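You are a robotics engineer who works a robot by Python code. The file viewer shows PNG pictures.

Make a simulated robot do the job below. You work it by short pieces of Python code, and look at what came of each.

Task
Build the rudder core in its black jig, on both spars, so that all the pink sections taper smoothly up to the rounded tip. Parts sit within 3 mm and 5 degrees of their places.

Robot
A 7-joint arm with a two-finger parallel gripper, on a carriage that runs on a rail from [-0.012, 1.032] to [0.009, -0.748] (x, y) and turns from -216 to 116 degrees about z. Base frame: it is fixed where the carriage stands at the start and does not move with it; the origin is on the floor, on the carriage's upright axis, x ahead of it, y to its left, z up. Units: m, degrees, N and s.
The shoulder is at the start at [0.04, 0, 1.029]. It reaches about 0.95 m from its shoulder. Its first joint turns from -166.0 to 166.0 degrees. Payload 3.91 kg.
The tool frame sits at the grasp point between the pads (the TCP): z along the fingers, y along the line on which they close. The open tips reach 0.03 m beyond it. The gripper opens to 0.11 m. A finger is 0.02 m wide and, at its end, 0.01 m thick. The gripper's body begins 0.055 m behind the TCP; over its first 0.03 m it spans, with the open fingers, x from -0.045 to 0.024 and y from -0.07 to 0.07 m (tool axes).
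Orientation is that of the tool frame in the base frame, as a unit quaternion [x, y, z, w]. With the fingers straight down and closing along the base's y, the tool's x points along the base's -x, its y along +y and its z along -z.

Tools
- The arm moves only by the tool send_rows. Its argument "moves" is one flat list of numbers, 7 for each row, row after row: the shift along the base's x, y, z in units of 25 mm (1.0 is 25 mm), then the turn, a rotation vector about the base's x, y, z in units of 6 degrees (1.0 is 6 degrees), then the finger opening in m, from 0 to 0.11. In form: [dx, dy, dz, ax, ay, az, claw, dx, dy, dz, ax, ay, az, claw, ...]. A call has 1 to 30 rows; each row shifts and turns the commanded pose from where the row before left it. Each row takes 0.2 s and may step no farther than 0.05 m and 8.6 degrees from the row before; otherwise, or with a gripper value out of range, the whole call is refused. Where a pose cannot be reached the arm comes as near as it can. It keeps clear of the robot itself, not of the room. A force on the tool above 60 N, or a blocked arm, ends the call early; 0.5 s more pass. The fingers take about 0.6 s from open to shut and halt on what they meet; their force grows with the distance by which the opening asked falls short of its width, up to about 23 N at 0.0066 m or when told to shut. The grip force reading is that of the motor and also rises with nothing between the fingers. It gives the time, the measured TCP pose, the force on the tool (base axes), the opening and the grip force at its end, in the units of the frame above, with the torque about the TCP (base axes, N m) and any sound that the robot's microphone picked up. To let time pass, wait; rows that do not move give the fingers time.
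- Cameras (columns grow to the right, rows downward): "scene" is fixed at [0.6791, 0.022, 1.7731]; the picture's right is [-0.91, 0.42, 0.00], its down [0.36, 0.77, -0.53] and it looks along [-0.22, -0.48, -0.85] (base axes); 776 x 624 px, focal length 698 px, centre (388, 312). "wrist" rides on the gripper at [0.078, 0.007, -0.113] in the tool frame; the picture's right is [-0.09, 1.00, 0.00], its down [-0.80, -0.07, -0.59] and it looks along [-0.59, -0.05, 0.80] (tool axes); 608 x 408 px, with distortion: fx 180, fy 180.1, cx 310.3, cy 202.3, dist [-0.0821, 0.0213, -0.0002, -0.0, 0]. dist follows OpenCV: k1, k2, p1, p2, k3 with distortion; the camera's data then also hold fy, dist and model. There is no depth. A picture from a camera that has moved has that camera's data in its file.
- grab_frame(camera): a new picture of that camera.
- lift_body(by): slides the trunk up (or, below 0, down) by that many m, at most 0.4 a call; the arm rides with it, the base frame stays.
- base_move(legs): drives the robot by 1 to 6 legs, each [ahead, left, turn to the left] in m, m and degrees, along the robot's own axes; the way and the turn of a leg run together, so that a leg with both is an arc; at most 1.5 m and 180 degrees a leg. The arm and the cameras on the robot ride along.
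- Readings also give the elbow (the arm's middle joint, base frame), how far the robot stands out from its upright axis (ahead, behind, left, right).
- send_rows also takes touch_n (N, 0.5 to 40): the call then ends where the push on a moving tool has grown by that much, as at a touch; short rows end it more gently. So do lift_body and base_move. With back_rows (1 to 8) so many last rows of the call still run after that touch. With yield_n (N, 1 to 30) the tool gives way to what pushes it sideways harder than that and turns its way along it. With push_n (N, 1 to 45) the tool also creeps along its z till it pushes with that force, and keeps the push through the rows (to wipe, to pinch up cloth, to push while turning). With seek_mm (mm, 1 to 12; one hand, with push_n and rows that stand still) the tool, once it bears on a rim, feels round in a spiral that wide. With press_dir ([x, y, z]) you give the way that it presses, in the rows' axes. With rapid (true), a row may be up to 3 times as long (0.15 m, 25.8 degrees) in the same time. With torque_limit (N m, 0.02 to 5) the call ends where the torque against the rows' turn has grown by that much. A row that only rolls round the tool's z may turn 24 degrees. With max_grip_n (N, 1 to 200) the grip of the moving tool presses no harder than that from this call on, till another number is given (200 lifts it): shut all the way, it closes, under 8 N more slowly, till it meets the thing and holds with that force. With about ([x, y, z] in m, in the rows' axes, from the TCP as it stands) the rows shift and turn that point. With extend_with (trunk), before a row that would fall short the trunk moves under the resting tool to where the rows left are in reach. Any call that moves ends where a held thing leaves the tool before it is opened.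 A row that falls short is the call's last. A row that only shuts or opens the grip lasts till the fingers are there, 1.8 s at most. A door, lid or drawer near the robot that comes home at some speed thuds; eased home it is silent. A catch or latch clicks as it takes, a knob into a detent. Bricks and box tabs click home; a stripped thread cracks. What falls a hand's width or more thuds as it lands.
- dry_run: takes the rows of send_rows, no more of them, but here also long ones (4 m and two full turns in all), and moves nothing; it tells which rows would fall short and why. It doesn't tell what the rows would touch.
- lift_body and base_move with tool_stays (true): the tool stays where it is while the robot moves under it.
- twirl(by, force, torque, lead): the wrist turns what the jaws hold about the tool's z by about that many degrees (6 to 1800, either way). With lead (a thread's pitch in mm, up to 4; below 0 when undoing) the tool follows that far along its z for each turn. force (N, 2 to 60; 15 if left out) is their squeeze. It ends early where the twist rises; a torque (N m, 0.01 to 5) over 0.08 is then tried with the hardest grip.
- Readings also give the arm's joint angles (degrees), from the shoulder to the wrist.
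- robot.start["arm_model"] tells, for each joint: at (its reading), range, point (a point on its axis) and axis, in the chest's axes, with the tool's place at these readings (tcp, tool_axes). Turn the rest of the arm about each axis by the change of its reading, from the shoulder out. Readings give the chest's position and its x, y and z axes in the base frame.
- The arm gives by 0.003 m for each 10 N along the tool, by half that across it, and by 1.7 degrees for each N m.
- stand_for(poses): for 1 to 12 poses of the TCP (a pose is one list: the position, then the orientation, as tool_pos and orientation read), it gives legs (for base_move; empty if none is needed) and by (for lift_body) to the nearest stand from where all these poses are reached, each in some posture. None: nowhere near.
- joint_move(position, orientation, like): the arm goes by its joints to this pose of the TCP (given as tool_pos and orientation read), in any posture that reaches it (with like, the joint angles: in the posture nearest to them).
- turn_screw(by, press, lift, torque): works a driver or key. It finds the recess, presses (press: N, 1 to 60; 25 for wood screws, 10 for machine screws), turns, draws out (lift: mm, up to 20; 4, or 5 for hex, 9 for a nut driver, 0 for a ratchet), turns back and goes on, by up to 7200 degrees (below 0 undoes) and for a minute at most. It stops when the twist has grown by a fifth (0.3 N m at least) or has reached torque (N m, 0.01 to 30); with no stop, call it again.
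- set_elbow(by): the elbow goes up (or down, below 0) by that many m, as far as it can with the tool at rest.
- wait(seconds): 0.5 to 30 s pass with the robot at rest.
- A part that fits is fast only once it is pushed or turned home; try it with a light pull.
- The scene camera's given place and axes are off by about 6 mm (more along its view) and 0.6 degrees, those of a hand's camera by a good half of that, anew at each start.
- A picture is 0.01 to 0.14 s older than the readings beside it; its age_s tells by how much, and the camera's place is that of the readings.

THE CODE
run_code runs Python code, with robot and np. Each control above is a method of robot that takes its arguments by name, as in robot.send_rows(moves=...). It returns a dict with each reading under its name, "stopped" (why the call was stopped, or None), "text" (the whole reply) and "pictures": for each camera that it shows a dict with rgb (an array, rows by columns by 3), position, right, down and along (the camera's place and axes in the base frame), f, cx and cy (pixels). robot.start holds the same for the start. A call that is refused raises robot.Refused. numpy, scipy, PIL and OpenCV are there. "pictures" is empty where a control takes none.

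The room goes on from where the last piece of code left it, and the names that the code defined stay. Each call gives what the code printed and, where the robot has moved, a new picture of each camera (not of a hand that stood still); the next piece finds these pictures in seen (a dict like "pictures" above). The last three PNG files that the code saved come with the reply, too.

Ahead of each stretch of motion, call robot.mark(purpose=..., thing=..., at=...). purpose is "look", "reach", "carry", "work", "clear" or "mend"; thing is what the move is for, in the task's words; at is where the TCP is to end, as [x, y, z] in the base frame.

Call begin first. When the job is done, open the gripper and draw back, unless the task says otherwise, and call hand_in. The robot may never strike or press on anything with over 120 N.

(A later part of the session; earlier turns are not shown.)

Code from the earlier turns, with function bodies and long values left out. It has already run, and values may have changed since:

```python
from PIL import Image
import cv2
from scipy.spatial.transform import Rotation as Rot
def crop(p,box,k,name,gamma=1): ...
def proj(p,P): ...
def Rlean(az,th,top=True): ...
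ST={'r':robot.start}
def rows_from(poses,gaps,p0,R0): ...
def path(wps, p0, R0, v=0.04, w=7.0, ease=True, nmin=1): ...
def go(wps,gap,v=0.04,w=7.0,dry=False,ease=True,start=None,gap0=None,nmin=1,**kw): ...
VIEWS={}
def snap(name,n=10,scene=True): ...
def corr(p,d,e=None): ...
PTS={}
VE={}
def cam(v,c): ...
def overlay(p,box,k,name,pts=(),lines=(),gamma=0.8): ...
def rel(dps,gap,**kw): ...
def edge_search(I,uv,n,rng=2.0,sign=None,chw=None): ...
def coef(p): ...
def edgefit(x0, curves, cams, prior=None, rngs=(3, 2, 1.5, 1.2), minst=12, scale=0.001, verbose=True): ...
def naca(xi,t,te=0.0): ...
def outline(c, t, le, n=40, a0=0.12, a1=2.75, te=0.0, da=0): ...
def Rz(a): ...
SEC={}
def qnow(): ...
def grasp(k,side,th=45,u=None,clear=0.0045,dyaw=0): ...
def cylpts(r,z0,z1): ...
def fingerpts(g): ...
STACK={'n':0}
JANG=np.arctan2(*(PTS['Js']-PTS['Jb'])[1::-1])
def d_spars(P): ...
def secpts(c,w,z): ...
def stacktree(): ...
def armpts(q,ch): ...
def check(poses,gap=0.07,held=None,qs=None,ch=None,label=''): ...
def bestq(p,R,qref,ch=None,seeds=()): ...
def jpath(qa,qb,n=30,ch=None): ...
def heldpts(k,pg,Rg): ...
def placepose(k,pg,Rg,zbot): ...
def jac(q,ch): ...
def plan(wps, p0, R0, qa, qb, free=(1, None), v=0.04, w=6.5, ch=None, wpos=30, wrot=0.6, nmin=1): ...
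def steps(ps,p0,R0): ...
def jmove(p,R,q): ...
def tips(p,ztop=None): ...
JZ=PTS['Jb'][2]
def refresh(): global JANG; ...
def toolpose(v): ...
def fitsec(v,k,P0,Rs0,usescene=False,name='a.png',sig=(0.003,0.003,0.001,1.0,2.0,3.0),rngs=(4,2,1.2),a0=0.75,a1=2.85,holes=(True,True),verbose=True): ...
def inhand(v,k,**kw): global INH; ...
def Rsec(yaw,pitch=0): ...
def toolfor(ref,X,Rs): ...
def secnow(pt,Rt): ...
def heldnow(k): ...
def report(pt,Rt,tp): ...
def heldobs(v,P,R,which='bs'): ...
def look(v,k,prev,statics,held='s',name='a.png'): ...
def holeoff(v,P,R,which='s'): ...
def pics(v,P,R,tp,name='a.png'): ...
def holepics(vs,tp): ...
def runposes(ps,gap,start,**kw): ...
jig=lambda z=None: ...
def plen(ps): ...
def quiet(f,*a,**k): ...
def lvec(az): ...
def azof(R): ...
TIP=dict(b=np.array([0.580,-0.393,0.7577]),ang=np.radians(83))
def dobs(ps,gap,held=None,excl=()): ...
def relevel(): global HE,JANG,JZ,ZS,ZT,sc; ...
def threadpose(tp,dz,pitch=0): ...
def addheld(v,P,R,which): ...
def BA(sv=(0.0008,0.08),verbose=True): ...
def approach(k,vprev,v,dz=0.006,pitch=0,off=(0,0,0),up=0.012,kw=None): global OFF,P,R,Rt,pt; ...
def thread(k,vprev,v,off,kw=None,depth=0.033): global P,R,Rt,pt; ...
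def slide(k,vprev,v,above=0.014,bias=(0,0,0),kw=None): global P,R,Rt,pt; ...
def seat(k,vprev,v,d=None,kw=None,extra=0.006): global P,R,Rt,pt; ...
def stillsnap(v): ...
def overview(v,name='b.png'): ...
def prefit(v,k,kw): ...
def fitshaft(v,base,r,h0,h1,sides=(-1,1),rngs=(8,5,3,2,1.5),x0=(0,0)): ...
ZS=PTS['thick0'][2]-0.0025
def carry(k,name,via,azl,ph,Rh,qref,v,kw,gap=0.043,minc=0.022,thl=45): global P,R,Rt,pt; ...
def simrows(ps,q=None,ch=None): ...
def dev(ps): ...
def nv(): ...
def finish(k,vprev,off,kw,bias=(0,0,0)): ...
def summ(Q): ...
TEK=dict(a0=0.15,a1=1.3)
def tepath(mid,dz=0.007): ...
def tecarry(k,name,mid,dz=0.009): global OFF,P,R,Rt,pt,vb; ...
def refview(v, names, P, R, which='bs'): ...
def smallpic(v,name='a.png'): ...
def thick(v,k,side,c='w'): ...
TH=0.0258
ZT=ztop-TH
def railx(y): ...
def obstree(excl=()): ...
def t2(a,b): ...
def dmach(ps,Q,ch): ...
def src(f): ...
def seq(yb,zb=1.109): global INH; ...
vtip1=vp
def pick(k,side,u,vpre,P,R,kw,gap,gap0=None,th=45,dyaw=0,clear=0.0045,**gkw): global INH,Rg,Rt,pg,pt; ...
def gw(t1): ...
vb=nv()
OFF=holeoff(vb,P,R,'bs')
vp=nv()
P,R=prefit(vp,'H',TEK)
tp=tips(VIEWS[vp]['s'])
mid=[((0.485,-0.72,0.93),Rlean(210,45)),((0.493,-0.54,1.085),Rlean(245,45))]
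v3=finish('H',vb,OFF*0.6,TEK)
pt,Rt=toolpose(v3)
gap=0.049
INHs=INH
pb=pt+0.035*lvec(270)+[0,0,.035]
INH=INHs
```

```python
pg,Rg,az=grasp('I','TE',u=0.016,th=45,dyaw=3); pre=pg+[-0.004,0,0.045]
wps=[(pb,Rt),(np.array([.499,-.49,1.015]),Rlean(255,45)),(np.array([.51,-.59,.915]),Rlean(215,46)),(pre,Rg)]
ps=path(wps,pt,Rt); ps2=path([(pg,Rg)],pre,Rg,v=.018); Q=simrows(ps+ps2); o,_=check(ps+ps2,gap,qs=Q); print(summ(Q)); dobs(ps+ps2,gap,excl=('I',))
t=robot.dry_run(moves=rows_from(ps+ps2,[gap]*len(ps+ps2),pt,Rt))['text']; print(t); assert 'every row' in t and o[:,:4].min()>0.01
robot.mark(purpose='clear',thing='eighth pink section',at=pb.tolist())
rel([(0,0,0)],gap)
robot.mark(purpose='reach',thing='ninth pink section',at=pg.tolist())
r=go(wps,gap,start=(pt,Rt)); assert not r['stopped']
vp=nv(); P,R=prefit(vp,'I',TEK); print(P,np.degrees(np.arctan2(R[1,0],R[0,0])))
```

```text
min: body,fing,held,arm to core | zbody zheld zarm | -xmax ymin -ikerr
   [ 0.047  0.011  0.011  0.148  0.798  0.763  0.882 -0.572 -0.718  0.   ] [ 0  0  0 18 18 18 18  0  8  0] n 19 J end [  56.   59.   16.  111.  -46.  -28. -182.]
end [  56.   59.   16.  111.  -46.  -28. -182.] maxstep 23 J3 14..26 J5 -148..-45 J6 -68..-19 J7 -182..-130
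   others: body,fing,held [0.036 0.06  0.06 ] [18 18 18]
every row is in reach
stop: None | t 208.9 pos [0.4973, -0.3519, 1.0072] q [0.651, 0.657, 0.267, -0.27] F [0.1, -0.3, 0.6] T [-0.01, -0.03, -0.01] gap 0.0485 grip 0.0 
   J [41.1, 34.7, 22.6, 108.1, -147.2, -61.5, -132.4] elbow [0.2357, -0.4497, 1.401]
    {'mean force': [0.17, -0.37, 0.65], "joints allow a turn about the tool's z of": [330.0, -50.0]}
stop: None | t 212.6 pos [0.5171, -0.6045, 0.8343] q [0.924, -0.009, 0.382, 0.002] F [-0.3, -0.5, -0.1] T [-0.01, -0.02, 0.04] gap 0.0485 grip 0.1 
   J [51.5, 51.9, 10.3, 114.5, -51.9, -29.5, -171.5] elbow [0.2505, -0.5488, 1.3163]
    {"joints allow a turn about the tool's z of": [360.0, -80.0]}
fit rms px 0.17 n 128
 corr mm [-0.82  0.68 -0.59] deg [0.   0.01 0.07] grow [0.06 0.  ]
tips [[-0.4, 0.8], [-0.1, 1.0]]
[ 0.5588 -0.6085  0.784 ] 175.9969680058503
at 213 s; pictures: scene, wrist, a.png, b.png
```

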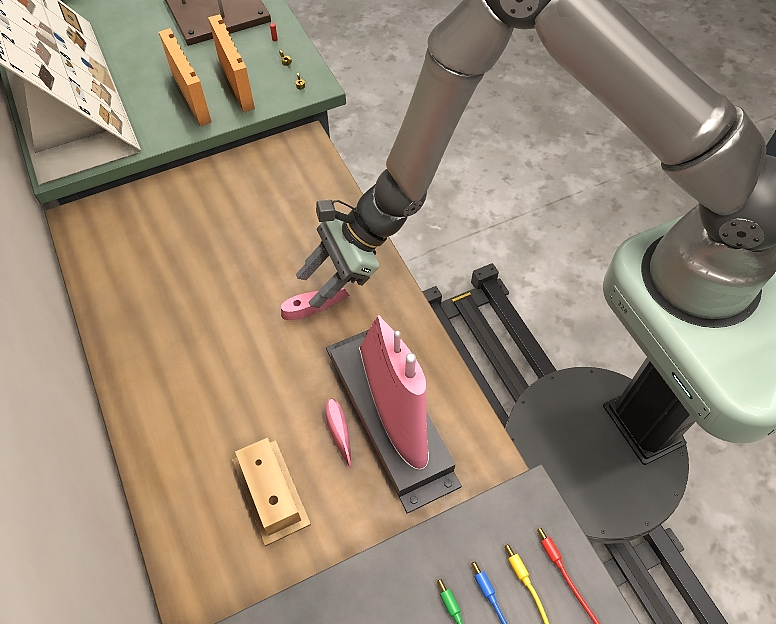

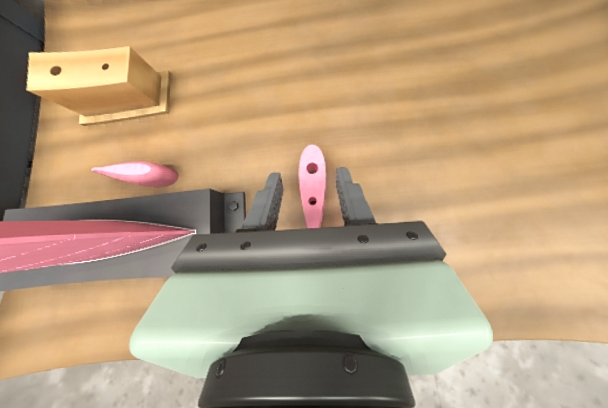

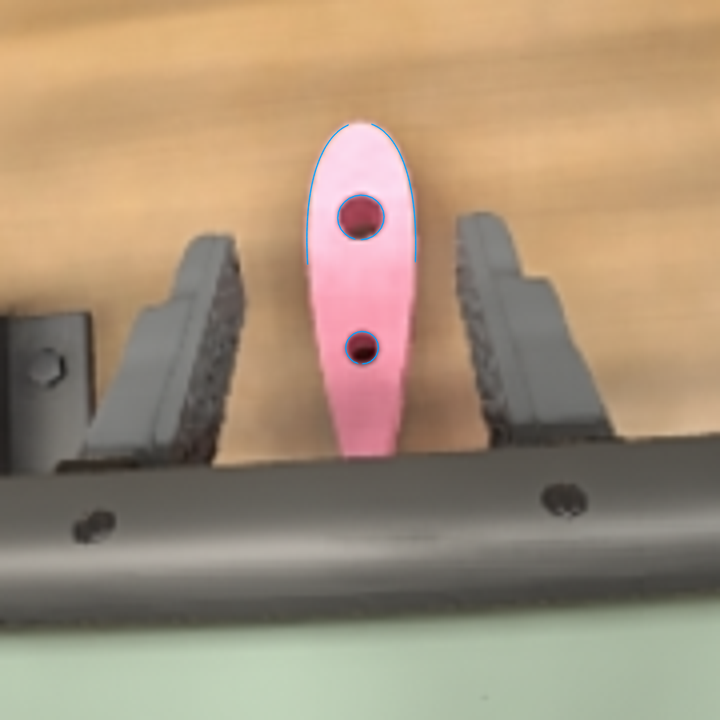

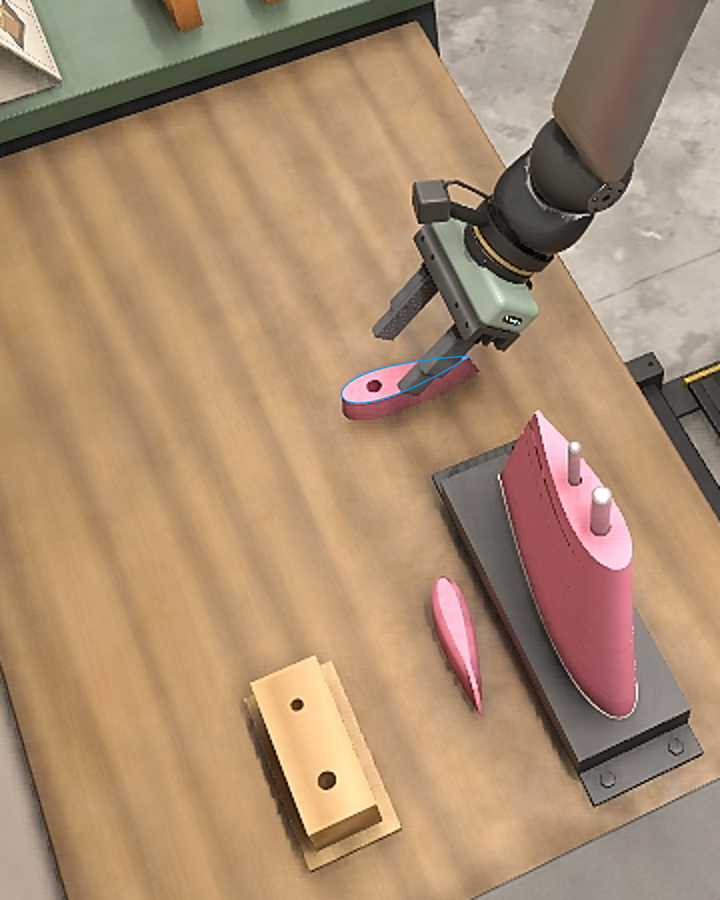

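```python
vtip2=vp; tp=tips(VIEWS[vp]['s'])
def fittop(v,k,n,name='a.png',cams='s'):
    S=SEC[k]; P0=np.r_[PTS['Jb'][:2],JZ+n*TH]; R0=Rz(JANG); p=cam(v,'s')
    O=outline(S['c'],S['t'],S['le'],a0=.1,a1=2.95); On=outline(S['c'],S['t'],S['le'],a0=.1,a1=2.95,da=.001)
    def cv(x,ci):
        R_=R0@Rz(x[2]); f=lambda A:A@R_.T+P0+[x[0],x[1],0]; sg=np.sign(O[:,1:2])*[0,1,0]*x[3]
        return [(f(O+sg),f(On+sg),(0,0,-1.))]
    x,M=edgefit(np.zeros(4),cv,[p],lambda x:x/[.003,.003,.05,.0004],minst=15)
    print(k,'offset mm',(x[:2]*1000).round(1),'yaw',np.degrees(x[2]).round(2),'grow',round(x[3]*1000,2))
    overlay(p,(350,295,450,415),8,name,lines=[cv(x,0)[0][0][:40],cv(x,0)[0][0][40:]],gamma=1)
fittop(vp,'H',8)
crop(cam(vp,'s'),(340,295,450,480),6,'b.png')
crop(cam(vp,'w'),(0,140,260,300),5,'c.png')
pt,Rt=toolpose(vp); pg,Rg,az=grasp('I','TE',u=0.016,th=45,dyaw=3)
ps=path([(pg,Rg)],pt,Rt,v=.018); print(robot.dry_run(moves=rows_from(ps,[gap]*len(ps),pt,Rt))['text'])
```

```text
fit rms px 0.22 n 77
H offset mm [-0.2  1.1] yaw -0.09 grow -0.05
every row is in reach
at 213 s; pictures: scene, wrist, a.png, b.png, c.png
```

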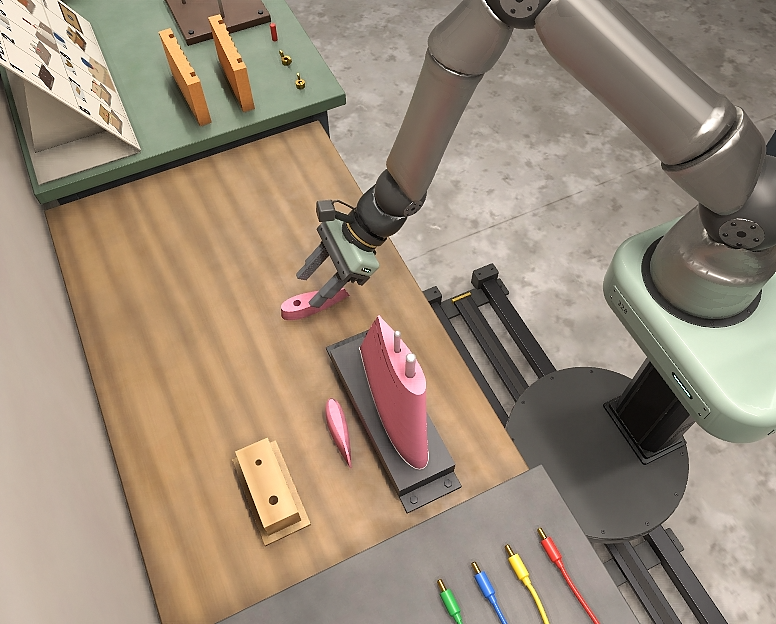

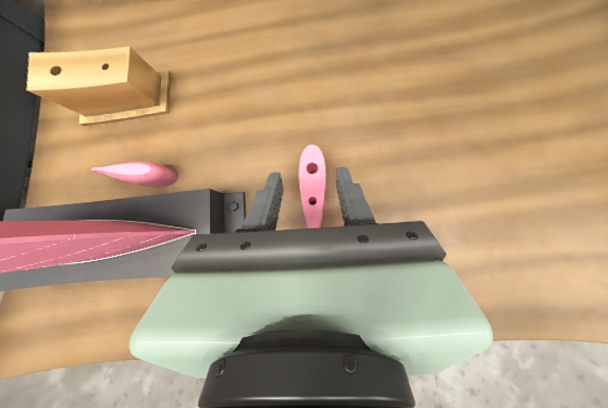

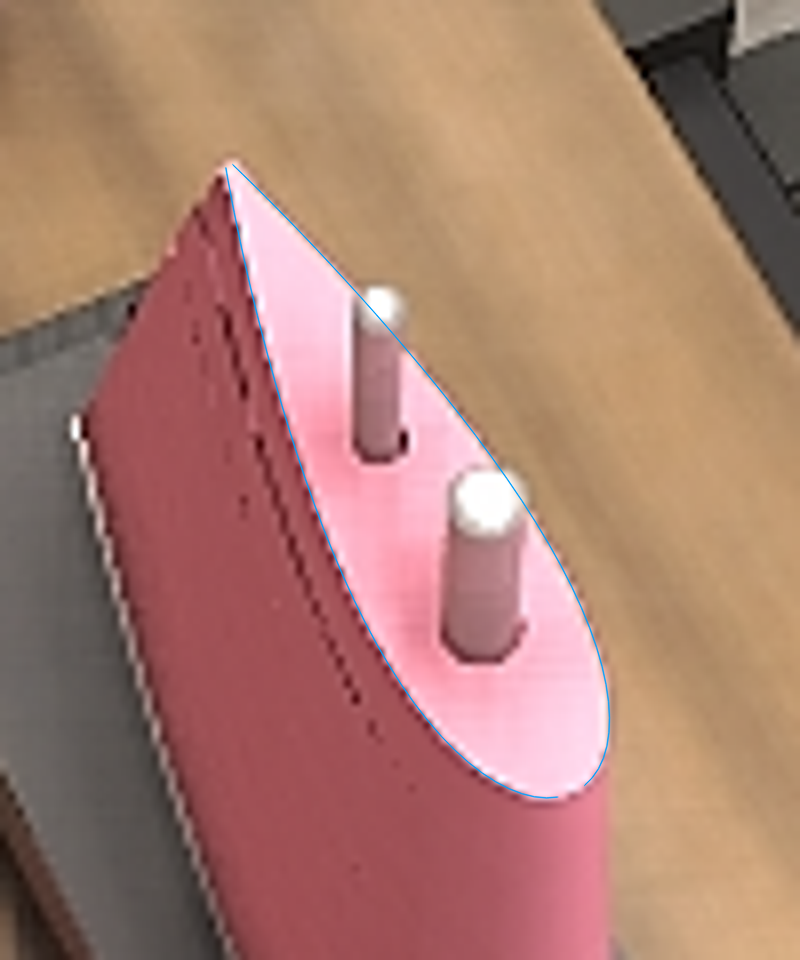

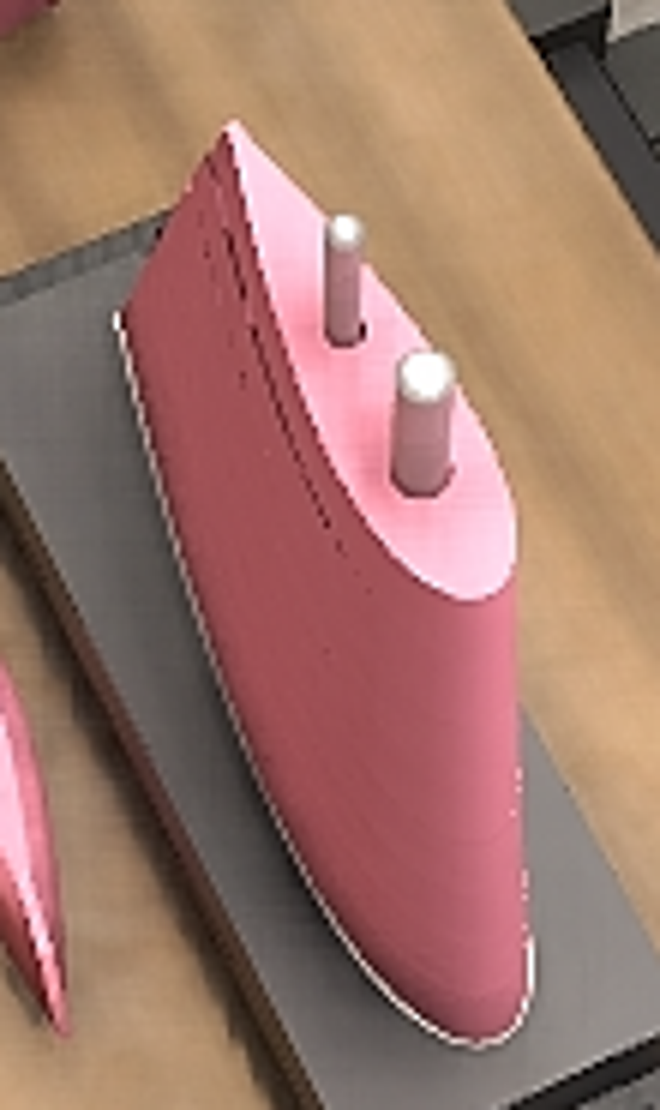

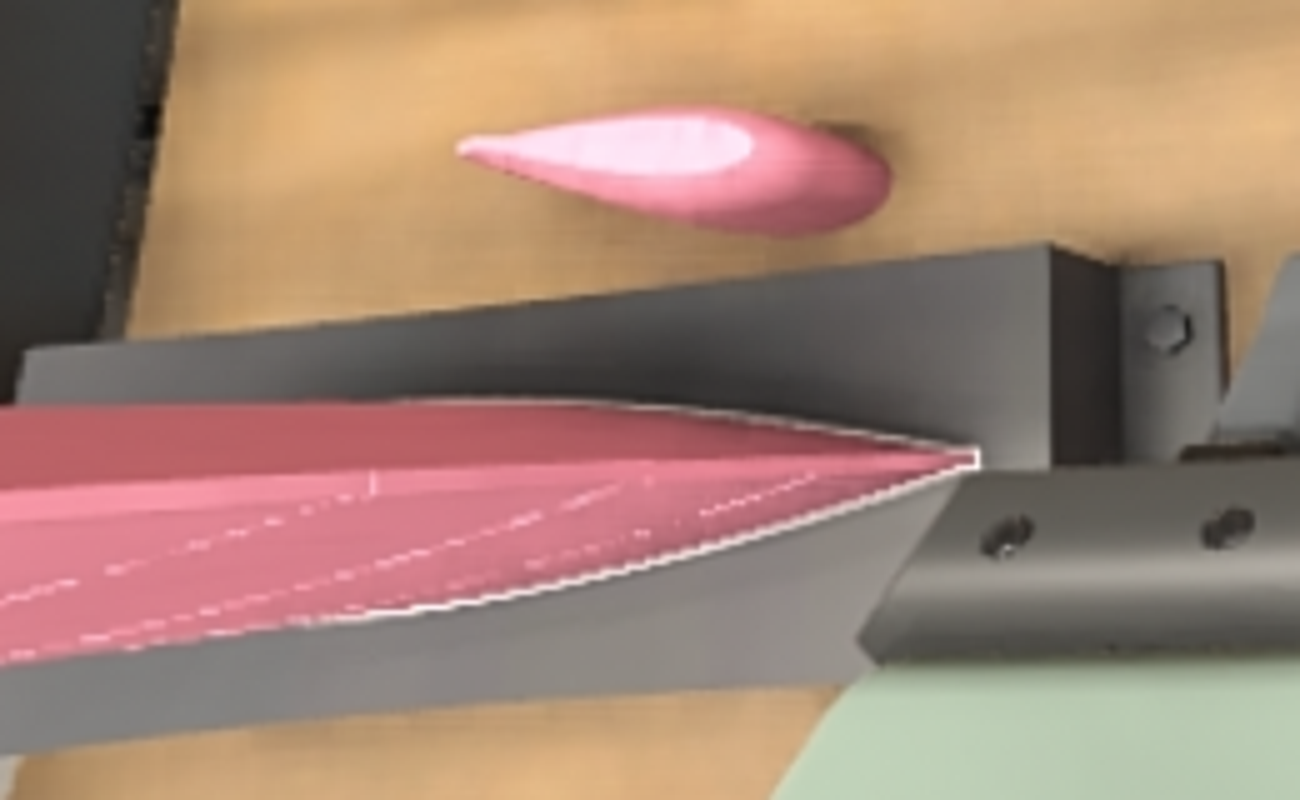

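```python
P,R=fitsec(vp,'I',SEC['I']['b'],Rz(SEC['I']['ang']),sig=(.005,.005,.001,.2,.2,5),name=None,**TEK)
vg=pick('I','TE',0.016,vp,P,R,TEK,0.047,gap0=0.049,dyaw=3)
assert ST['r']['grip_force']>10 and 0.026<ST['r']['finger_gap']<0.034
mid=[(np.array([.513,-.59,.925]),Rlean(215,46)),(np.array([.497,-.50,1.08]),Rlean(255,45))]
wps=tepath(mid,0.009); ps=path(wps,pt,Rt); Q=simrows(ps); o,_=check(ps,.035,heldnow('I'),qs=Q); print(summ(Q),o[:-2,:4].min(0).round(3)); dobs(ps,.035,heldnow('I'),excl=('I',))
print(robot.dry_run(moves=rows_from(ps,[0.]*len(ps),pt,Rt))['text'])
```

```text
fit rms px 0.17 n 128
 corr mm [-0.82  0.68 -0.59] deg [0.   0.01 0.07] grow [0.06 0.  ]
   others: body,fing,held [0.036 0.061 0.061] [2 2 2]
stop: None | t 213.7 pos [0.522, -0.6062, 0.7909] q [0.923, -0.008, 0.385, 0.003] F [-0.3, 0.0, -0.1] T [0.03, 0.02, 0.0] gap 0.0464 grip 0.1 
   J [41.7, 57.8, -1.0, 110.9, -51.0, -38.0, -166.8] elbow [0.2999, -0.5278, 1.281]
    {"joints allow a turn about the tool's z of": [360.0, -80.0]}
 corr mm [-0.67  0.49 -0.04] deg [0.   0.01 0.17] grow [0.01 0.  ]
err [-0.8  0.5 -0.3]
stop: None | t 214.7 pos [0.5226, -0.6054, 0.7911] q [0.923, -0.01, 0.384, 0.007] F [0.3, -0.8, 0.9] T [0.01, 0.0, 0.04] gap 0.0287 grip 14.3 
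   J [41.0, 57.7, -1.3, 111.2, -49.6, -37.9, -167.5] elbow [0.3004, -0.5258, 1.2799]
    {'mean force': [0.2, -0.17, 0.08], "joints allow a turn about the tool's z of": [360.0, -80.0]}
fit rms px 0.19 n 128
 corr mm [ 0.37 -1.1   0.92] deg [ 0.02  0.14 -0.37] grow [-0.02  0.  ]
in hand [0.0205 0.0003 0.0308]
 min: body,fing,held,arm to core | zbody zheld zarm | -xmax ymin -ikerr
   [ 0.071  0.022  0.008  0.152  0.82   0.781  0.904 -0.59  -0.718  0.   ] [ 0 16 16  0  0  0  0  0  6  0] n 17 J end [  27.   27.    6.  104. -141.  -76. -134.]
end [  27.   27.    6.  104. -141.  -76. -134.] maxstep 14 J3 -3..5 J5 -141..-51 J6 -81..-34 J7 -165..-131 [0.071 0.049 0.042 0.152]
   others: body,fing,held [0.051 0.069 0.085] [0 0 1]
every row is in reach
at 215 s; pictures: scene, wrist, a.png
```

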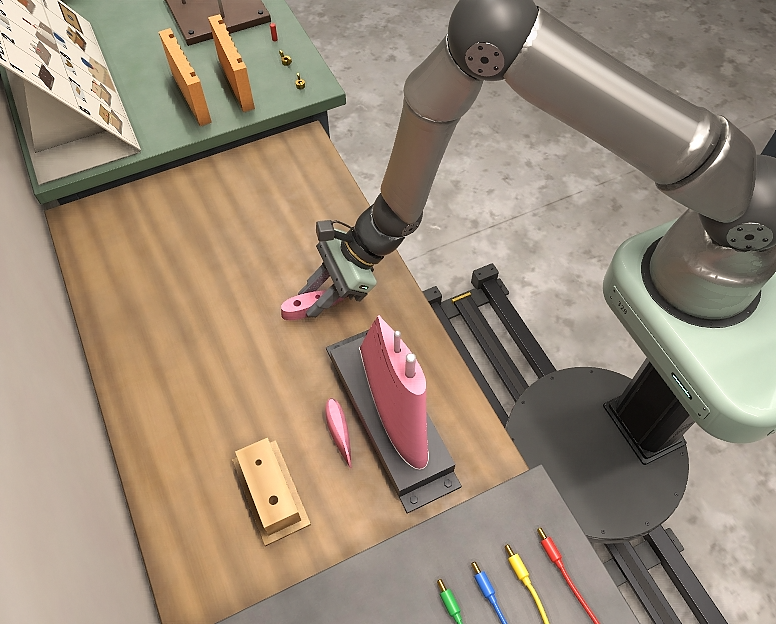

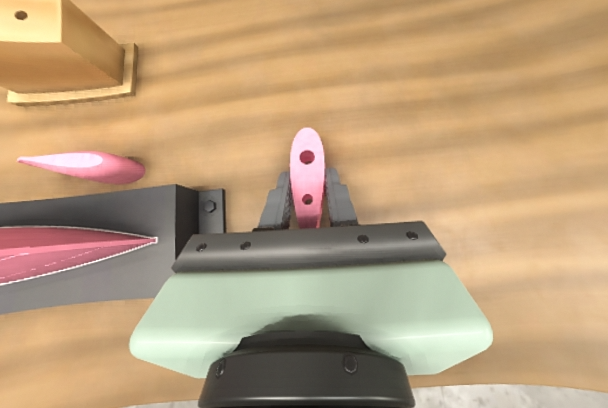

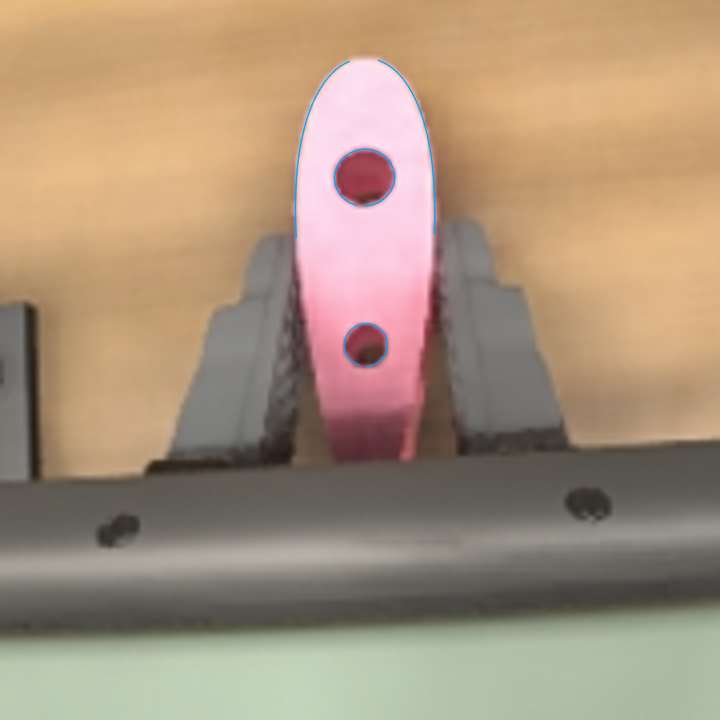

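```python
vtip3=vg
def tepath(mid,dz=0.007):
    pp,Rp=threadpose(tp,dz); pp=pp+[.001,-.0005,0]
    return [(pt+[0,0,.03],Rt)]+mid+[(pp+[0,-0.05,0.04],Rz(np.radians(-5))@Rp),(pp+[0,-.004,.016],Rp),(pp,Rp)]
tecarry('I','ninth pink section',mid); smallpic(vb,'b.png')
```

```text
end [  27.   27.    6.  103. -142.  -76. -134.] maxstep 14 J3 -3..5 J5 -141..-51 J6 -81..-34 J7 -165..-131 [0.071 0.05  0.042 0.152]
stop: None | t 218.5 pos [0.4954, -0.3507, 1.0855] q [0.63, 0.676, 0.26, -0.281] F [-0.5, -0.2, -0.2] T [-0.01, 0.01, 0.04] gap 0.0287 grip 14.2 
   J [23.8, 26.4, 1.3, 104.1, -140.3, -77.2, -135.4] elbow [0.2317, -0.3818, 1.4364]
    {"joints allow a turn about the tool's z of": [320.0, -40.0]}
fit rms px 0.17 n 124
 corr mm [-0.12 -0.04 -0.07] deg [0.06 0.74 0.05] grow [0.02 0.  ]
big-tip [-2.5  1.4  8.9] small-tip [-2.4  1.1  8.5] yaw 0.7 pitch 0.7 roll -0.4
scene says [[-1.   0.2  0. ]
 [-1.  -0.1  0. ]]
at 218 s; pictures: scene, wrist, a.png, b.png
```

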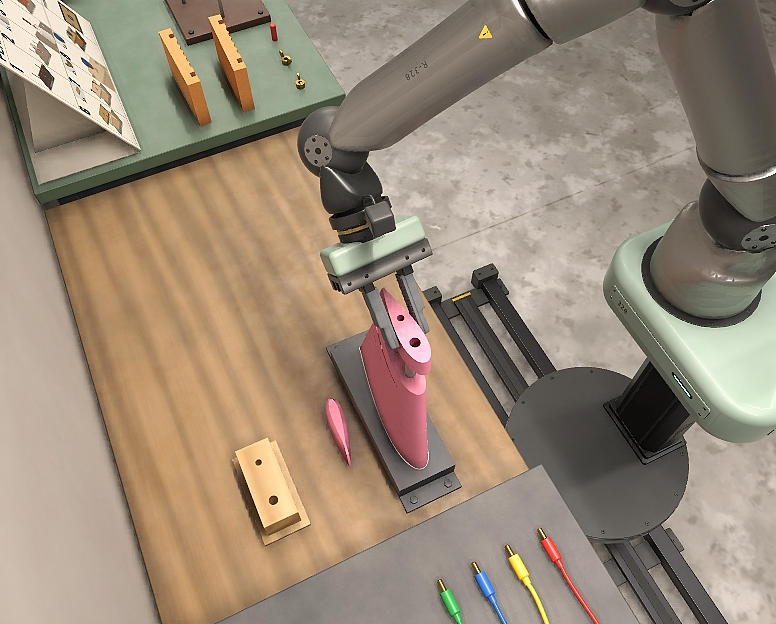

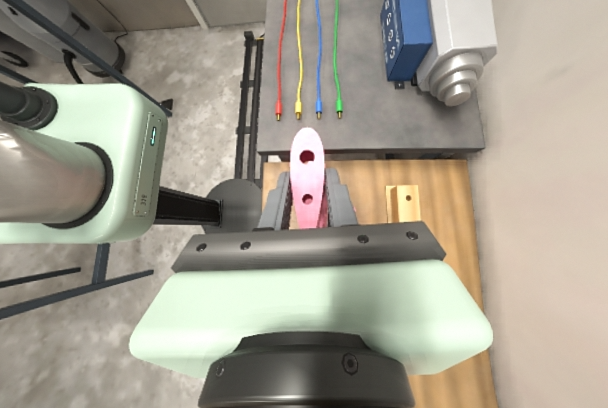

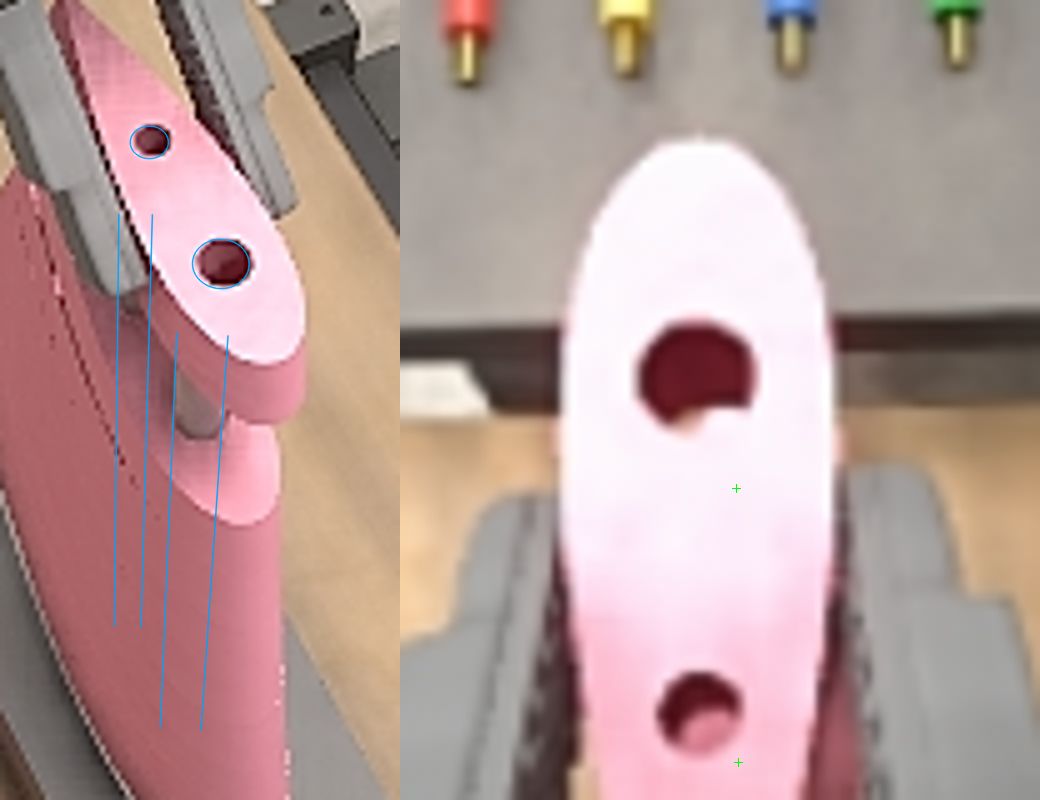

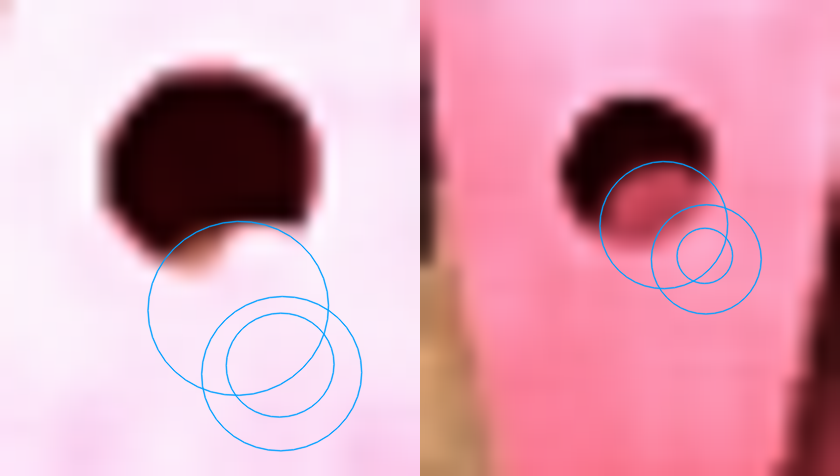

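```python
pt,Rt=toolpose(vb); off=OFF*0.6
pp,Rp=threadpose(tp,0.006); pp=pp-off*[1,1,0]
rv=np.degrees(Rot.from_matrix(Rp@Rt.T).as_rotvec()); d=pp-pt; print(d*1000,rv)
rows=[tuple(d)+tuple(rv)]+[(0,0,-.003)]*4+[(0,0,-.005)]*4+[(0,0,-.002)]
I0=INH; r=rel(rows,0.0,touch_n=4)
v1=nv(); snap(v1); VE[v1]=VE[vb].copy(); VE[v1][:3]+=off*[1,1,0]*0.6
P,R=inhand(v1,'I',sig=(0.002,0.002,0.001,1,3,3),name=None,verbose=False,holes=(False,False),**TEK); pt,Rt=toolpose(v1); report(pt,Rt,jig(JZ+8*TH))
print('in-hand change deg %.2f mm %.2f'%(np.degrees(Rot.from_matrix(INH[1]@I0[1].T).magnitude()),np.linalg.norm(INH[0]-I0[0])*1000))
print('tips',((tips(VIEWS[v1]['s'])-jig(ZS))*1000).round(1)[:,:2].tolist()); pics(v1,P,R,tp)
```

```text
[ 2.731  -0.8134 -2.4329] [-0.7102 -0.4634 -0.1707]
stop: None | t 220.8 pos [0.5002, -0.3537, 1.0466] q [0.629, 0.679, 0.261, -0.273] F [0.4, 0.9, 0.5] T [-0.01, -0.01, 0.03] gap 0.0287 grip 14.1 
   J [24.0, 30.0, 1.4, 105.1, -139.5, -72.9, -139.1] elbow [0.2488, -0.3887, 1.4202]
    {"joints allow a turn about the tool's z of": [330.0, -50.0]}
 corr mm [-0.17 -0.04 -0.1 ] deg [ 0.01 -0.11 -0.17] grow [-0.09  0.  ]
big-tip [ 0.6 -1.8 12.5] small-tip [ 0.9 -1.8 12.5] yaw 0.5 pitch 0.1 roll 0.4
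in-hand change deg 0.20 mm 0.20
tips [[0.7, -1.4], [1.4, -1.3]]
at 221 s; pictures: scene, wrist, a.png
```

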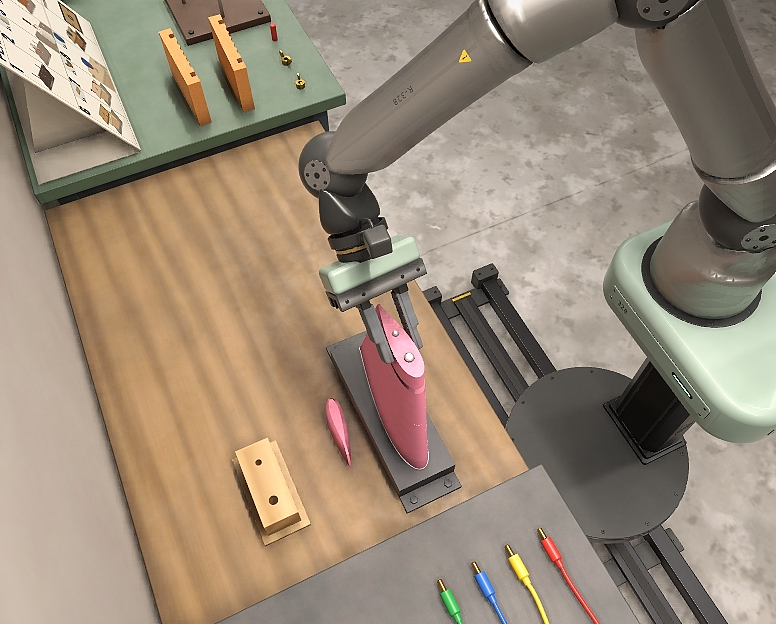

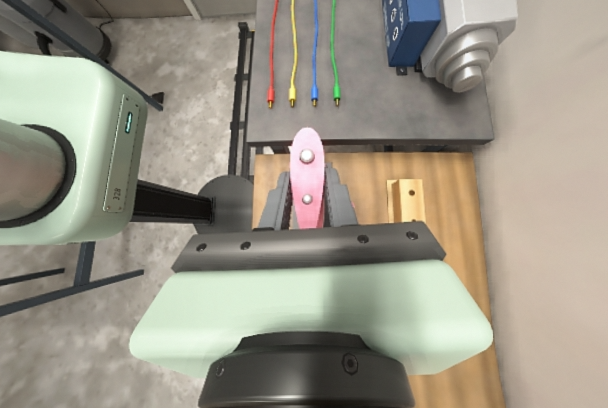

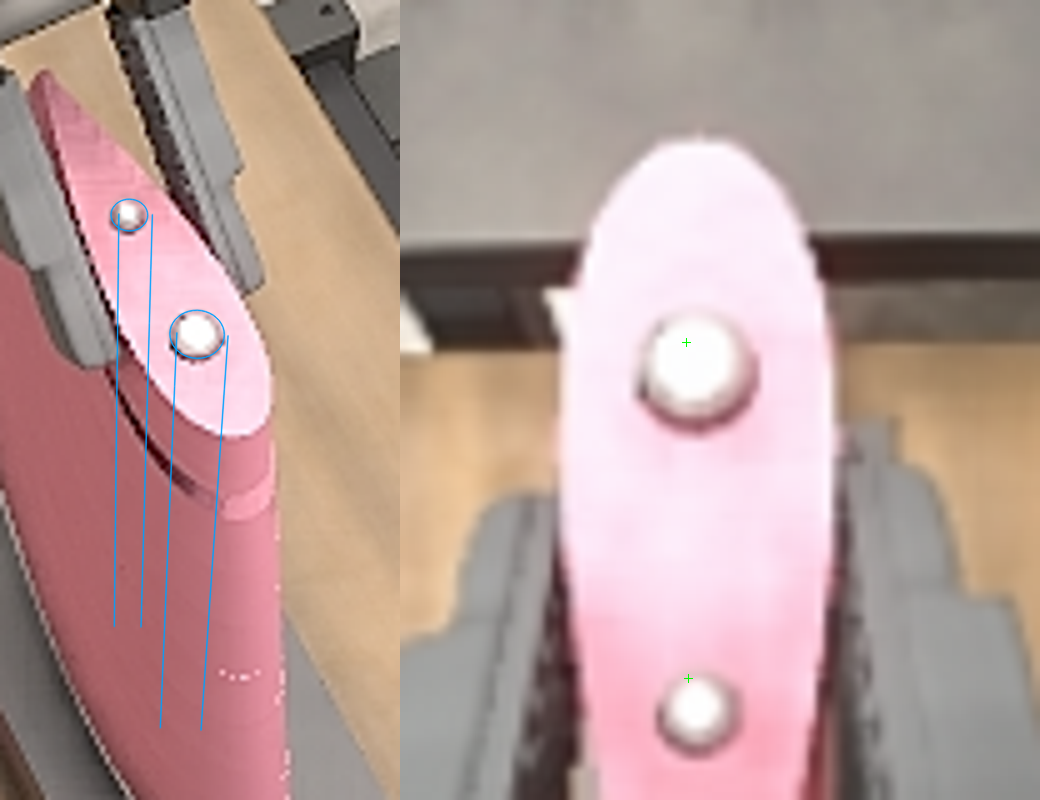

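```python
v3=nv(); seat('I',v1,v3,d=(-0.0009,0.0018),kw=TEK)
```

```text
shift [-0.9  1.8] h 0.0125
stop: stopped in row 7: the force on the tool changed by as much as was asked; the commanded pose now lies on the row's line, as far along as the tool got | t 222.6 pos [0.4991, -0.3508, 1.0353] q [0.629, 0.678, 0.263, -0.273] F [-0.1, 0.0, 0.4] T [0.06, -0.03, -0.02] gap 0.0287 grip 14.3 
   J [23.9, 31.0, 1.6, 105.7, -139.1, -71.6, -140.1] elbow [0.2552, -0.3931, 1.4163]
    {"joints allow a turn about the tool's z of": [330.0, -50.0], 'stopped in row 7': "the force on the tool changed by as much as was asked; the commanded pose now lies on the row's line, as far along as the tool got"}
 corr mm [-0.12 -0.01 -0.11] deg [ 0.01 -0.13  0.13] grow [-0.07  0.  ]
big-tip [2.6 1.7 0.7] small-tip [3.  1.6 0.6] yaw 0.6 pitch 0.1 roll 0.3
tips [[-0.0, 0.3], [0.9, 0.7]]
at 223 s; pictures: scene, wrist, a.png
```

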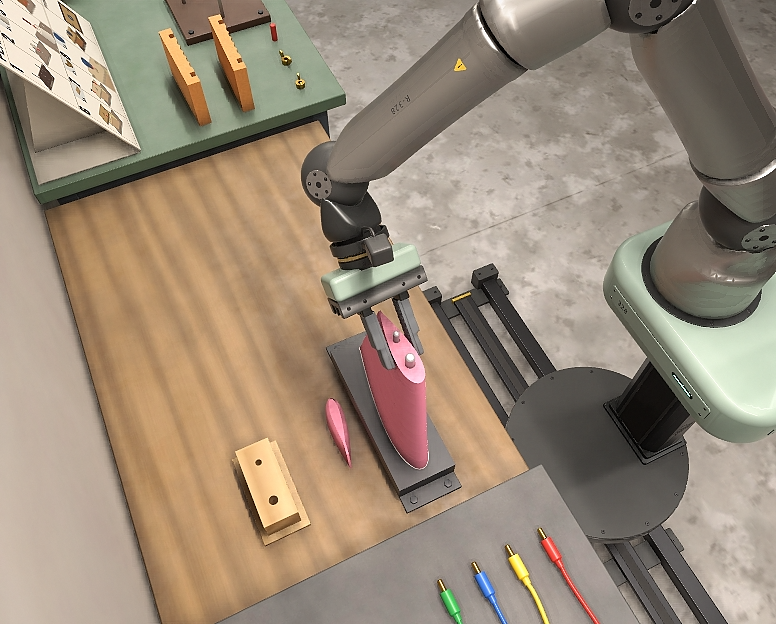

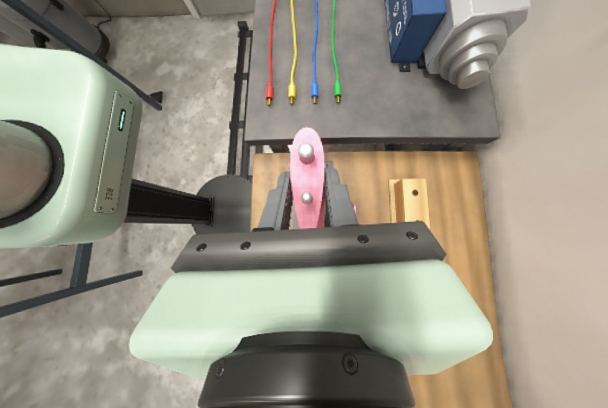

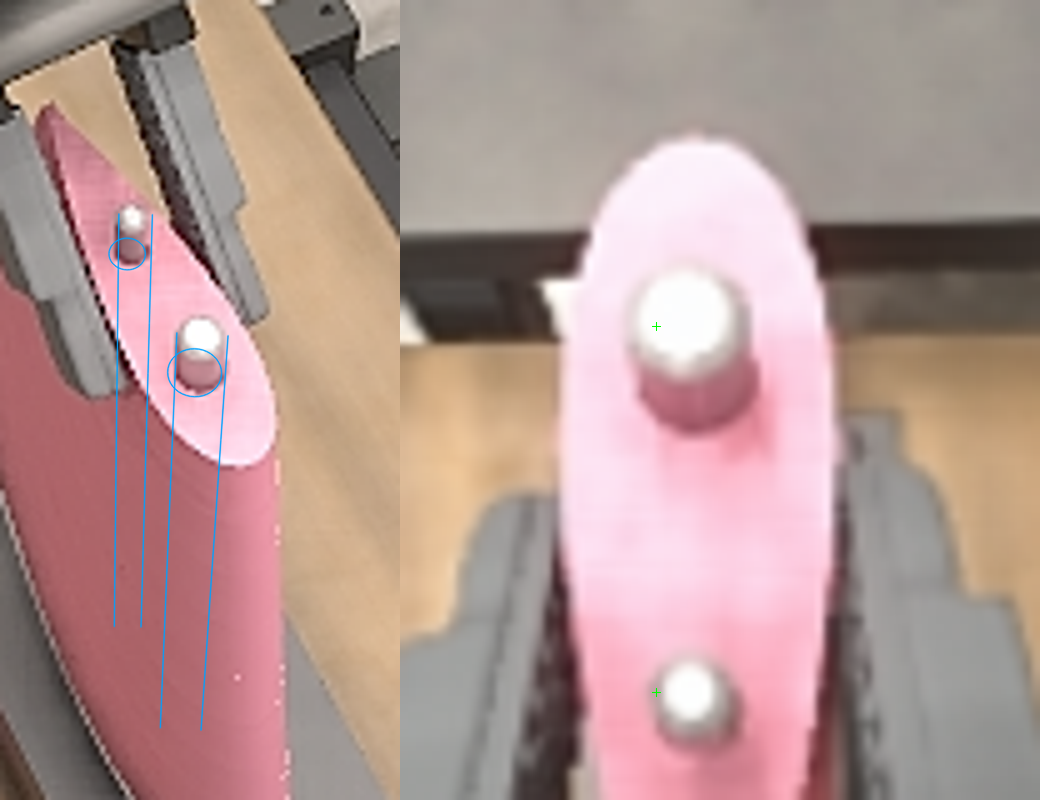

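```python
STACK['n']=9
def zoom(p,X,h,k):
    u=proj(p,X)[0].astype(int); u=np.clip(u,h,[p['rgb'].shape[1]-h,p['rgb'].shape[0]-h]); return (int(u[0]-h),int(u[1]-h),int(u[0]+h),int(u[1]+h))
Xc=np.array([.583,-.37,.78])
TV=[cam(vtip1,'w'),cam(vtip2,'w'),cam(vtip3,'w'),cam(vtip2,'s')]
ims=[overlay(p,zoom(p,Xc,h,k),k,None,gamma=1) for p,h,k in zip(TV,(60,60,75,50),(10,10,8,12))]
ims=[cv2.resize(a,(600,600)) for a in ims]
Image.fromarray(np.vstack([np.hstack(ims[:2]),np.hstack(ims[2:])])).save('a.png')
# other stored views that show the tip well
L=[]
for n,vv in VIEWS.items():
    if 'w' not in vv: continue
    try: p=cam(n,'w')
    except Exception as e: continue
    d=Xc-p['position']; 
    if d@p['along']<0.02: continue
    u=proj(p,Xc)[0].round().astype(int)
    if 15<u[0]<593 and 15<u[1]<393:
        c=p['rgb'][u[1],u[0]]
        if c[0]>c[1]+25 and c[2]>c[1]: L.append((round(float(np.linalg.norm(d)),3),n,p['position'].round(3).tolist(),u.tolist()))
for l in sorted(L)[:25]: print(l)
```

```text
(0.225, 'v35', [0.508, -0.391, 0.991], [385, 205])
(0.229, 'v29', [0.686, -0.511, 0.928], [170, 378])
(0.229, 'v30', [0.683, -0.513, 0.928], [168, 373])
(0.23, 'v28', [0.686, -0.512, 0.928], [170, 378])
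(0.232, 'v24', [0.485, -0.269, 0.965], [233, 143])
(0.24, 'v34', [0.505, -0.388, 1.006], [383, 208])
(0.247, 'v23', [0.487, -0.27, 0.985], [242, 150])
(0.273, 'v43', [0.488, -0.271, 1.016], [249, 161])
(0.283, 'v42', [0.488, -0.272, 1.027], [252, 164])
(0.295, 'v68', [0.804, -0.347, 0.974], [528, 287])
(0.296, 'v51', [0.487, -0.271, 1.042], [257, 167])
(0.3, 'v58', [0.506, -0.383, 1.07], [369, 215])
(0.31, 'v50', [0.483, -0.272, 1.056], [258, 171])
(0.312, 'v57', [0.507, -0.385, 1.082], [366, 214])
(0.323, 'v84', [0.494, -0.613, 0.973], [125, 171])
(0.343, 'v65', [0.487, -0.273, 1.095], [266, 176])
(0.345, 'v71', [0.81, -0.356, 1.039], [477, 274])
(0.349, 'v76', [0.509, -0.376, 1.121], [361, 221])
(0.355, 'v64', [0.484, -0.279, 1.108], [267, 180])
(0.362, 'v75', [0.506, -0.374, 1.134], [361, 222])
(0.374, 'v67', [0.803, -0.348, 1.081], [452, 265])
(0.375, 'v83', [0.506, -0.377, 1.147], [359, 221])
(0.379, 'v7', [0.487, -0.395, 1.146], [258, 93])
(0.382, 'v12', [0.49, -0.436, 1.144], [264, 118])
(0.392, 'v8', [0.703, -0.45, 1.144], [376, 116])
at 223 s; pictures: a.png
```

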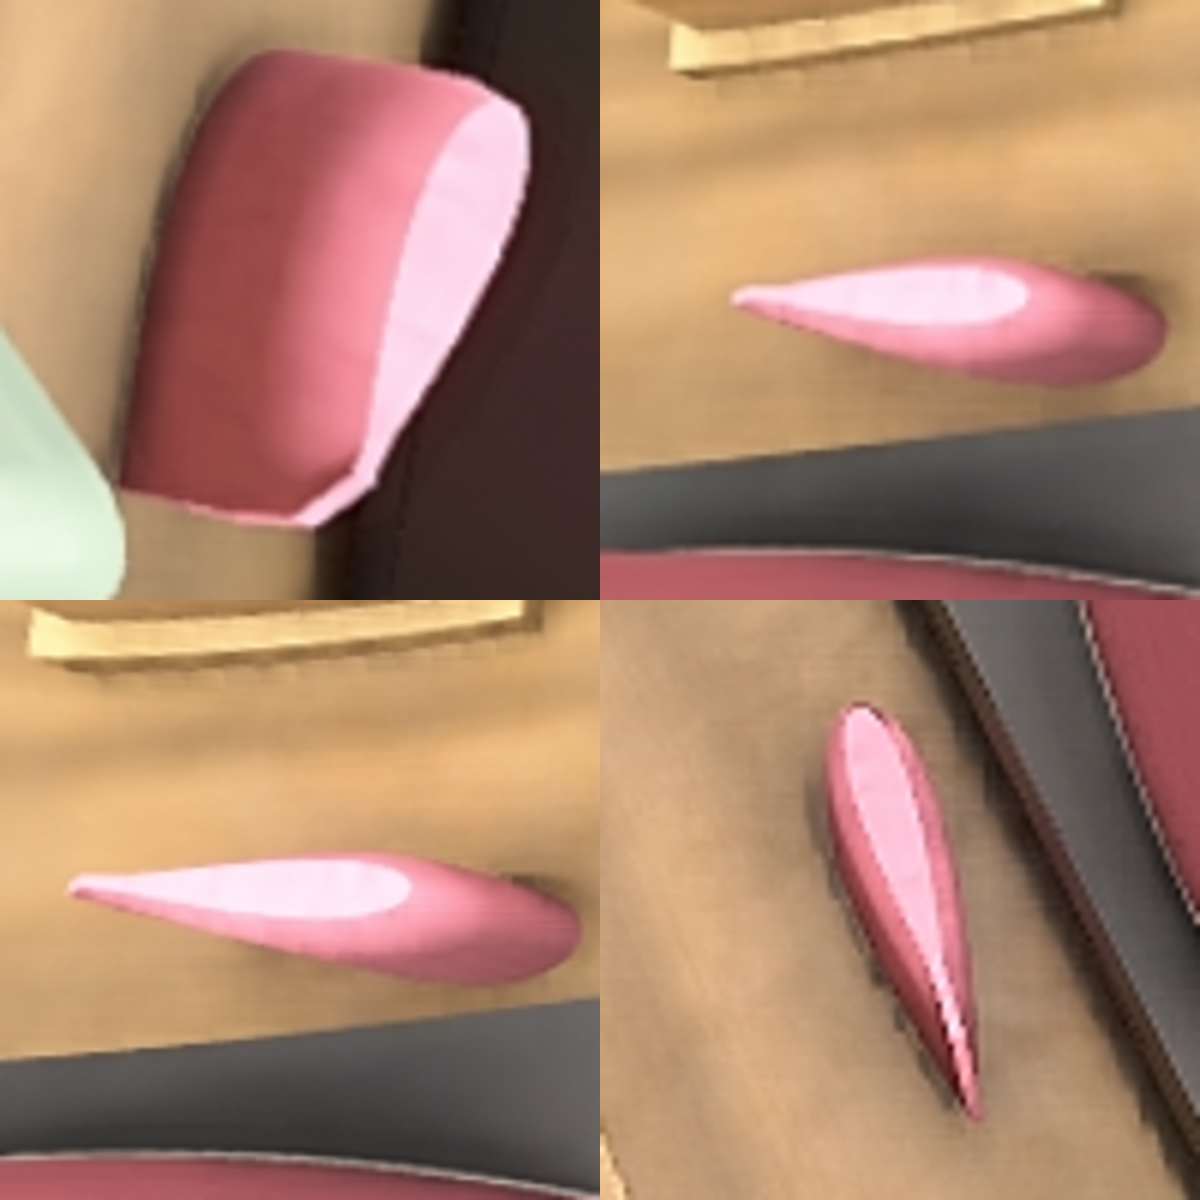

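```python
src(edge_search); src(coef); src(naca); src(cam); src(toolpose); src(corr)
from scipy.spatial import ConvexHull
def ring(c,w,le,h,n=30,te=0.0012,da=0,a0=0.04,a1=np.pi):
    O=outline(c,(w-2*te*0.3)/c,le,n=n,a0=a0,a1=a1,te=te,da=da); O[:,2]=h; return O
TS=dict(h1=.028,c1=.098,w1=.027,le1=.0245,h2=.04,c2=.08,w2=.016,le2=.02,te=.0012,c0=.111,w0=.0295,le0=.02775)
def tipmodel(T): return np.vstack([ring(T['c0'],T['w0'],T['le0'],0,te=T['te']),ring(T['c1'],T['w1'],T['le1'],T['h1'],te=T['te']),ring(T['c2'],T['w2'],T['le2'],T['h2'],te=T['te'])])
TVN=[(vtip1,'w'),(vtip2,'w'),(vtip3,'w'),(vtip2,'s'),('v35','w'),('v24','w'),('v68','w'),('v23','w'),('v34','w')]
def tipdraw(T,P,R,cams,name,hs=None):
    ims=[]
    for p in cams:
        M=tipmodel(T)@R.T+P; uv=proj(p,M); h=int(max(np.ptp(uv,axis=0))*0.62)+3
        ims.append(cv2.resize(overlay(p,zoom(p,M.mean(0),h,8),max(2,440//(2*h)+1),None,lines=[M[:60],M[60:120],M[120:]],gamma=1),(440,440)))
    while len(ims)%3: ims.append(ims[0]*0)
    Image.fromarray(np.vstack([np.hstack(ims[i:i+3]) for i in range(0,len(ims),3)])).save(name)
tipdraw(TS,np.r_[TIP['b'][:2],ZT],Rz(TIP['ang']),[cam(*a) for a in TVN],'a.png')
```

```text
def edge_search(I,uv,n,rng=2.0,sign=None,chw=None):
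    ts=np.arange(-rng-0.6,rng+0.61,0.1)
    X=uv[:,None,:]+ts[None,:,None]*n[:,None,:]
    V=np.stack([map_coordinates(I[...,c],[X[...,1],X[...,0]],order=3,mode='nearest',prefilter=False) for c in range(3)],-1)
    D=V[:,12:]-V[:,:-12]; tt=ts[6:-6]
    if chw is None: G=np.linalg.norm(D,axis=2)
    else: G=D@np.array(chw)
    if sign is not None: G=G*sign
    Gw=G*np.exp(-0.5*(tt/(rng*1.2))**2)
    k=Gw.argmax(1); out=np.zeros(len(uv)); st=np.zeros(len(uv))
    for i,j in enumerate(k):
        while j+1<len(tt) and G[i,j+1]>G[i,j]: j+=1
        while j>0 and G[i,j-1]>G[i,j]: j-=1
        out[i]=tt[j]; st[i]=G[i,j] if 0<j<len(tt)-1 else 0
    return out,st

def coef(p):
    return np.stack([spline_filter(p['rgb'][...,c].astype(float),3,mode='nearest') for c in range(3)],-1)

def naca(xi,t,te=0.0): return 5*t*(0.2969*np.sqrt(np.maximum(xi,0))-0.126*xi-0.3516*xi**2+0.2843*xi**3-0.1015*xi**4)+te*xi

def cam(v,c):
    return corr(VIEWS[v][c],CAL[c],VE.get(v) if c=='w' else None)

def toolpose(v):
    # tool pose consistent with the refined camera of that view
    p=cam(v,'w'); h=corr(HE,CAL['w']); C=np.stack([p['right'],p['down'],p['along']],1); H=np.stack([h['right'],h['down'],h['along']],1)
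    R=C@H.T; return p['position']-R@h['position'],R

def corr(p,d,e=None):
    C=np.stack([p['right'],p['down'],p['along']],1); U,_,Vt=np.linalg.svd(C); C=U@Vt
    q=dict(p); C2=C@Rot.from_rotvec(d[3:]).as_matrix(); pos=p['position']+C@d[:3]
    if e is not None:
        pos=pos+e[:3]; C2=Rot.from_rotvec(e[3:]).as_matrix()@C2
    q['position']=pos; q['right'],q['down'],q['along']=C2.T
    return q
at 223 s; pictures: a.png
```

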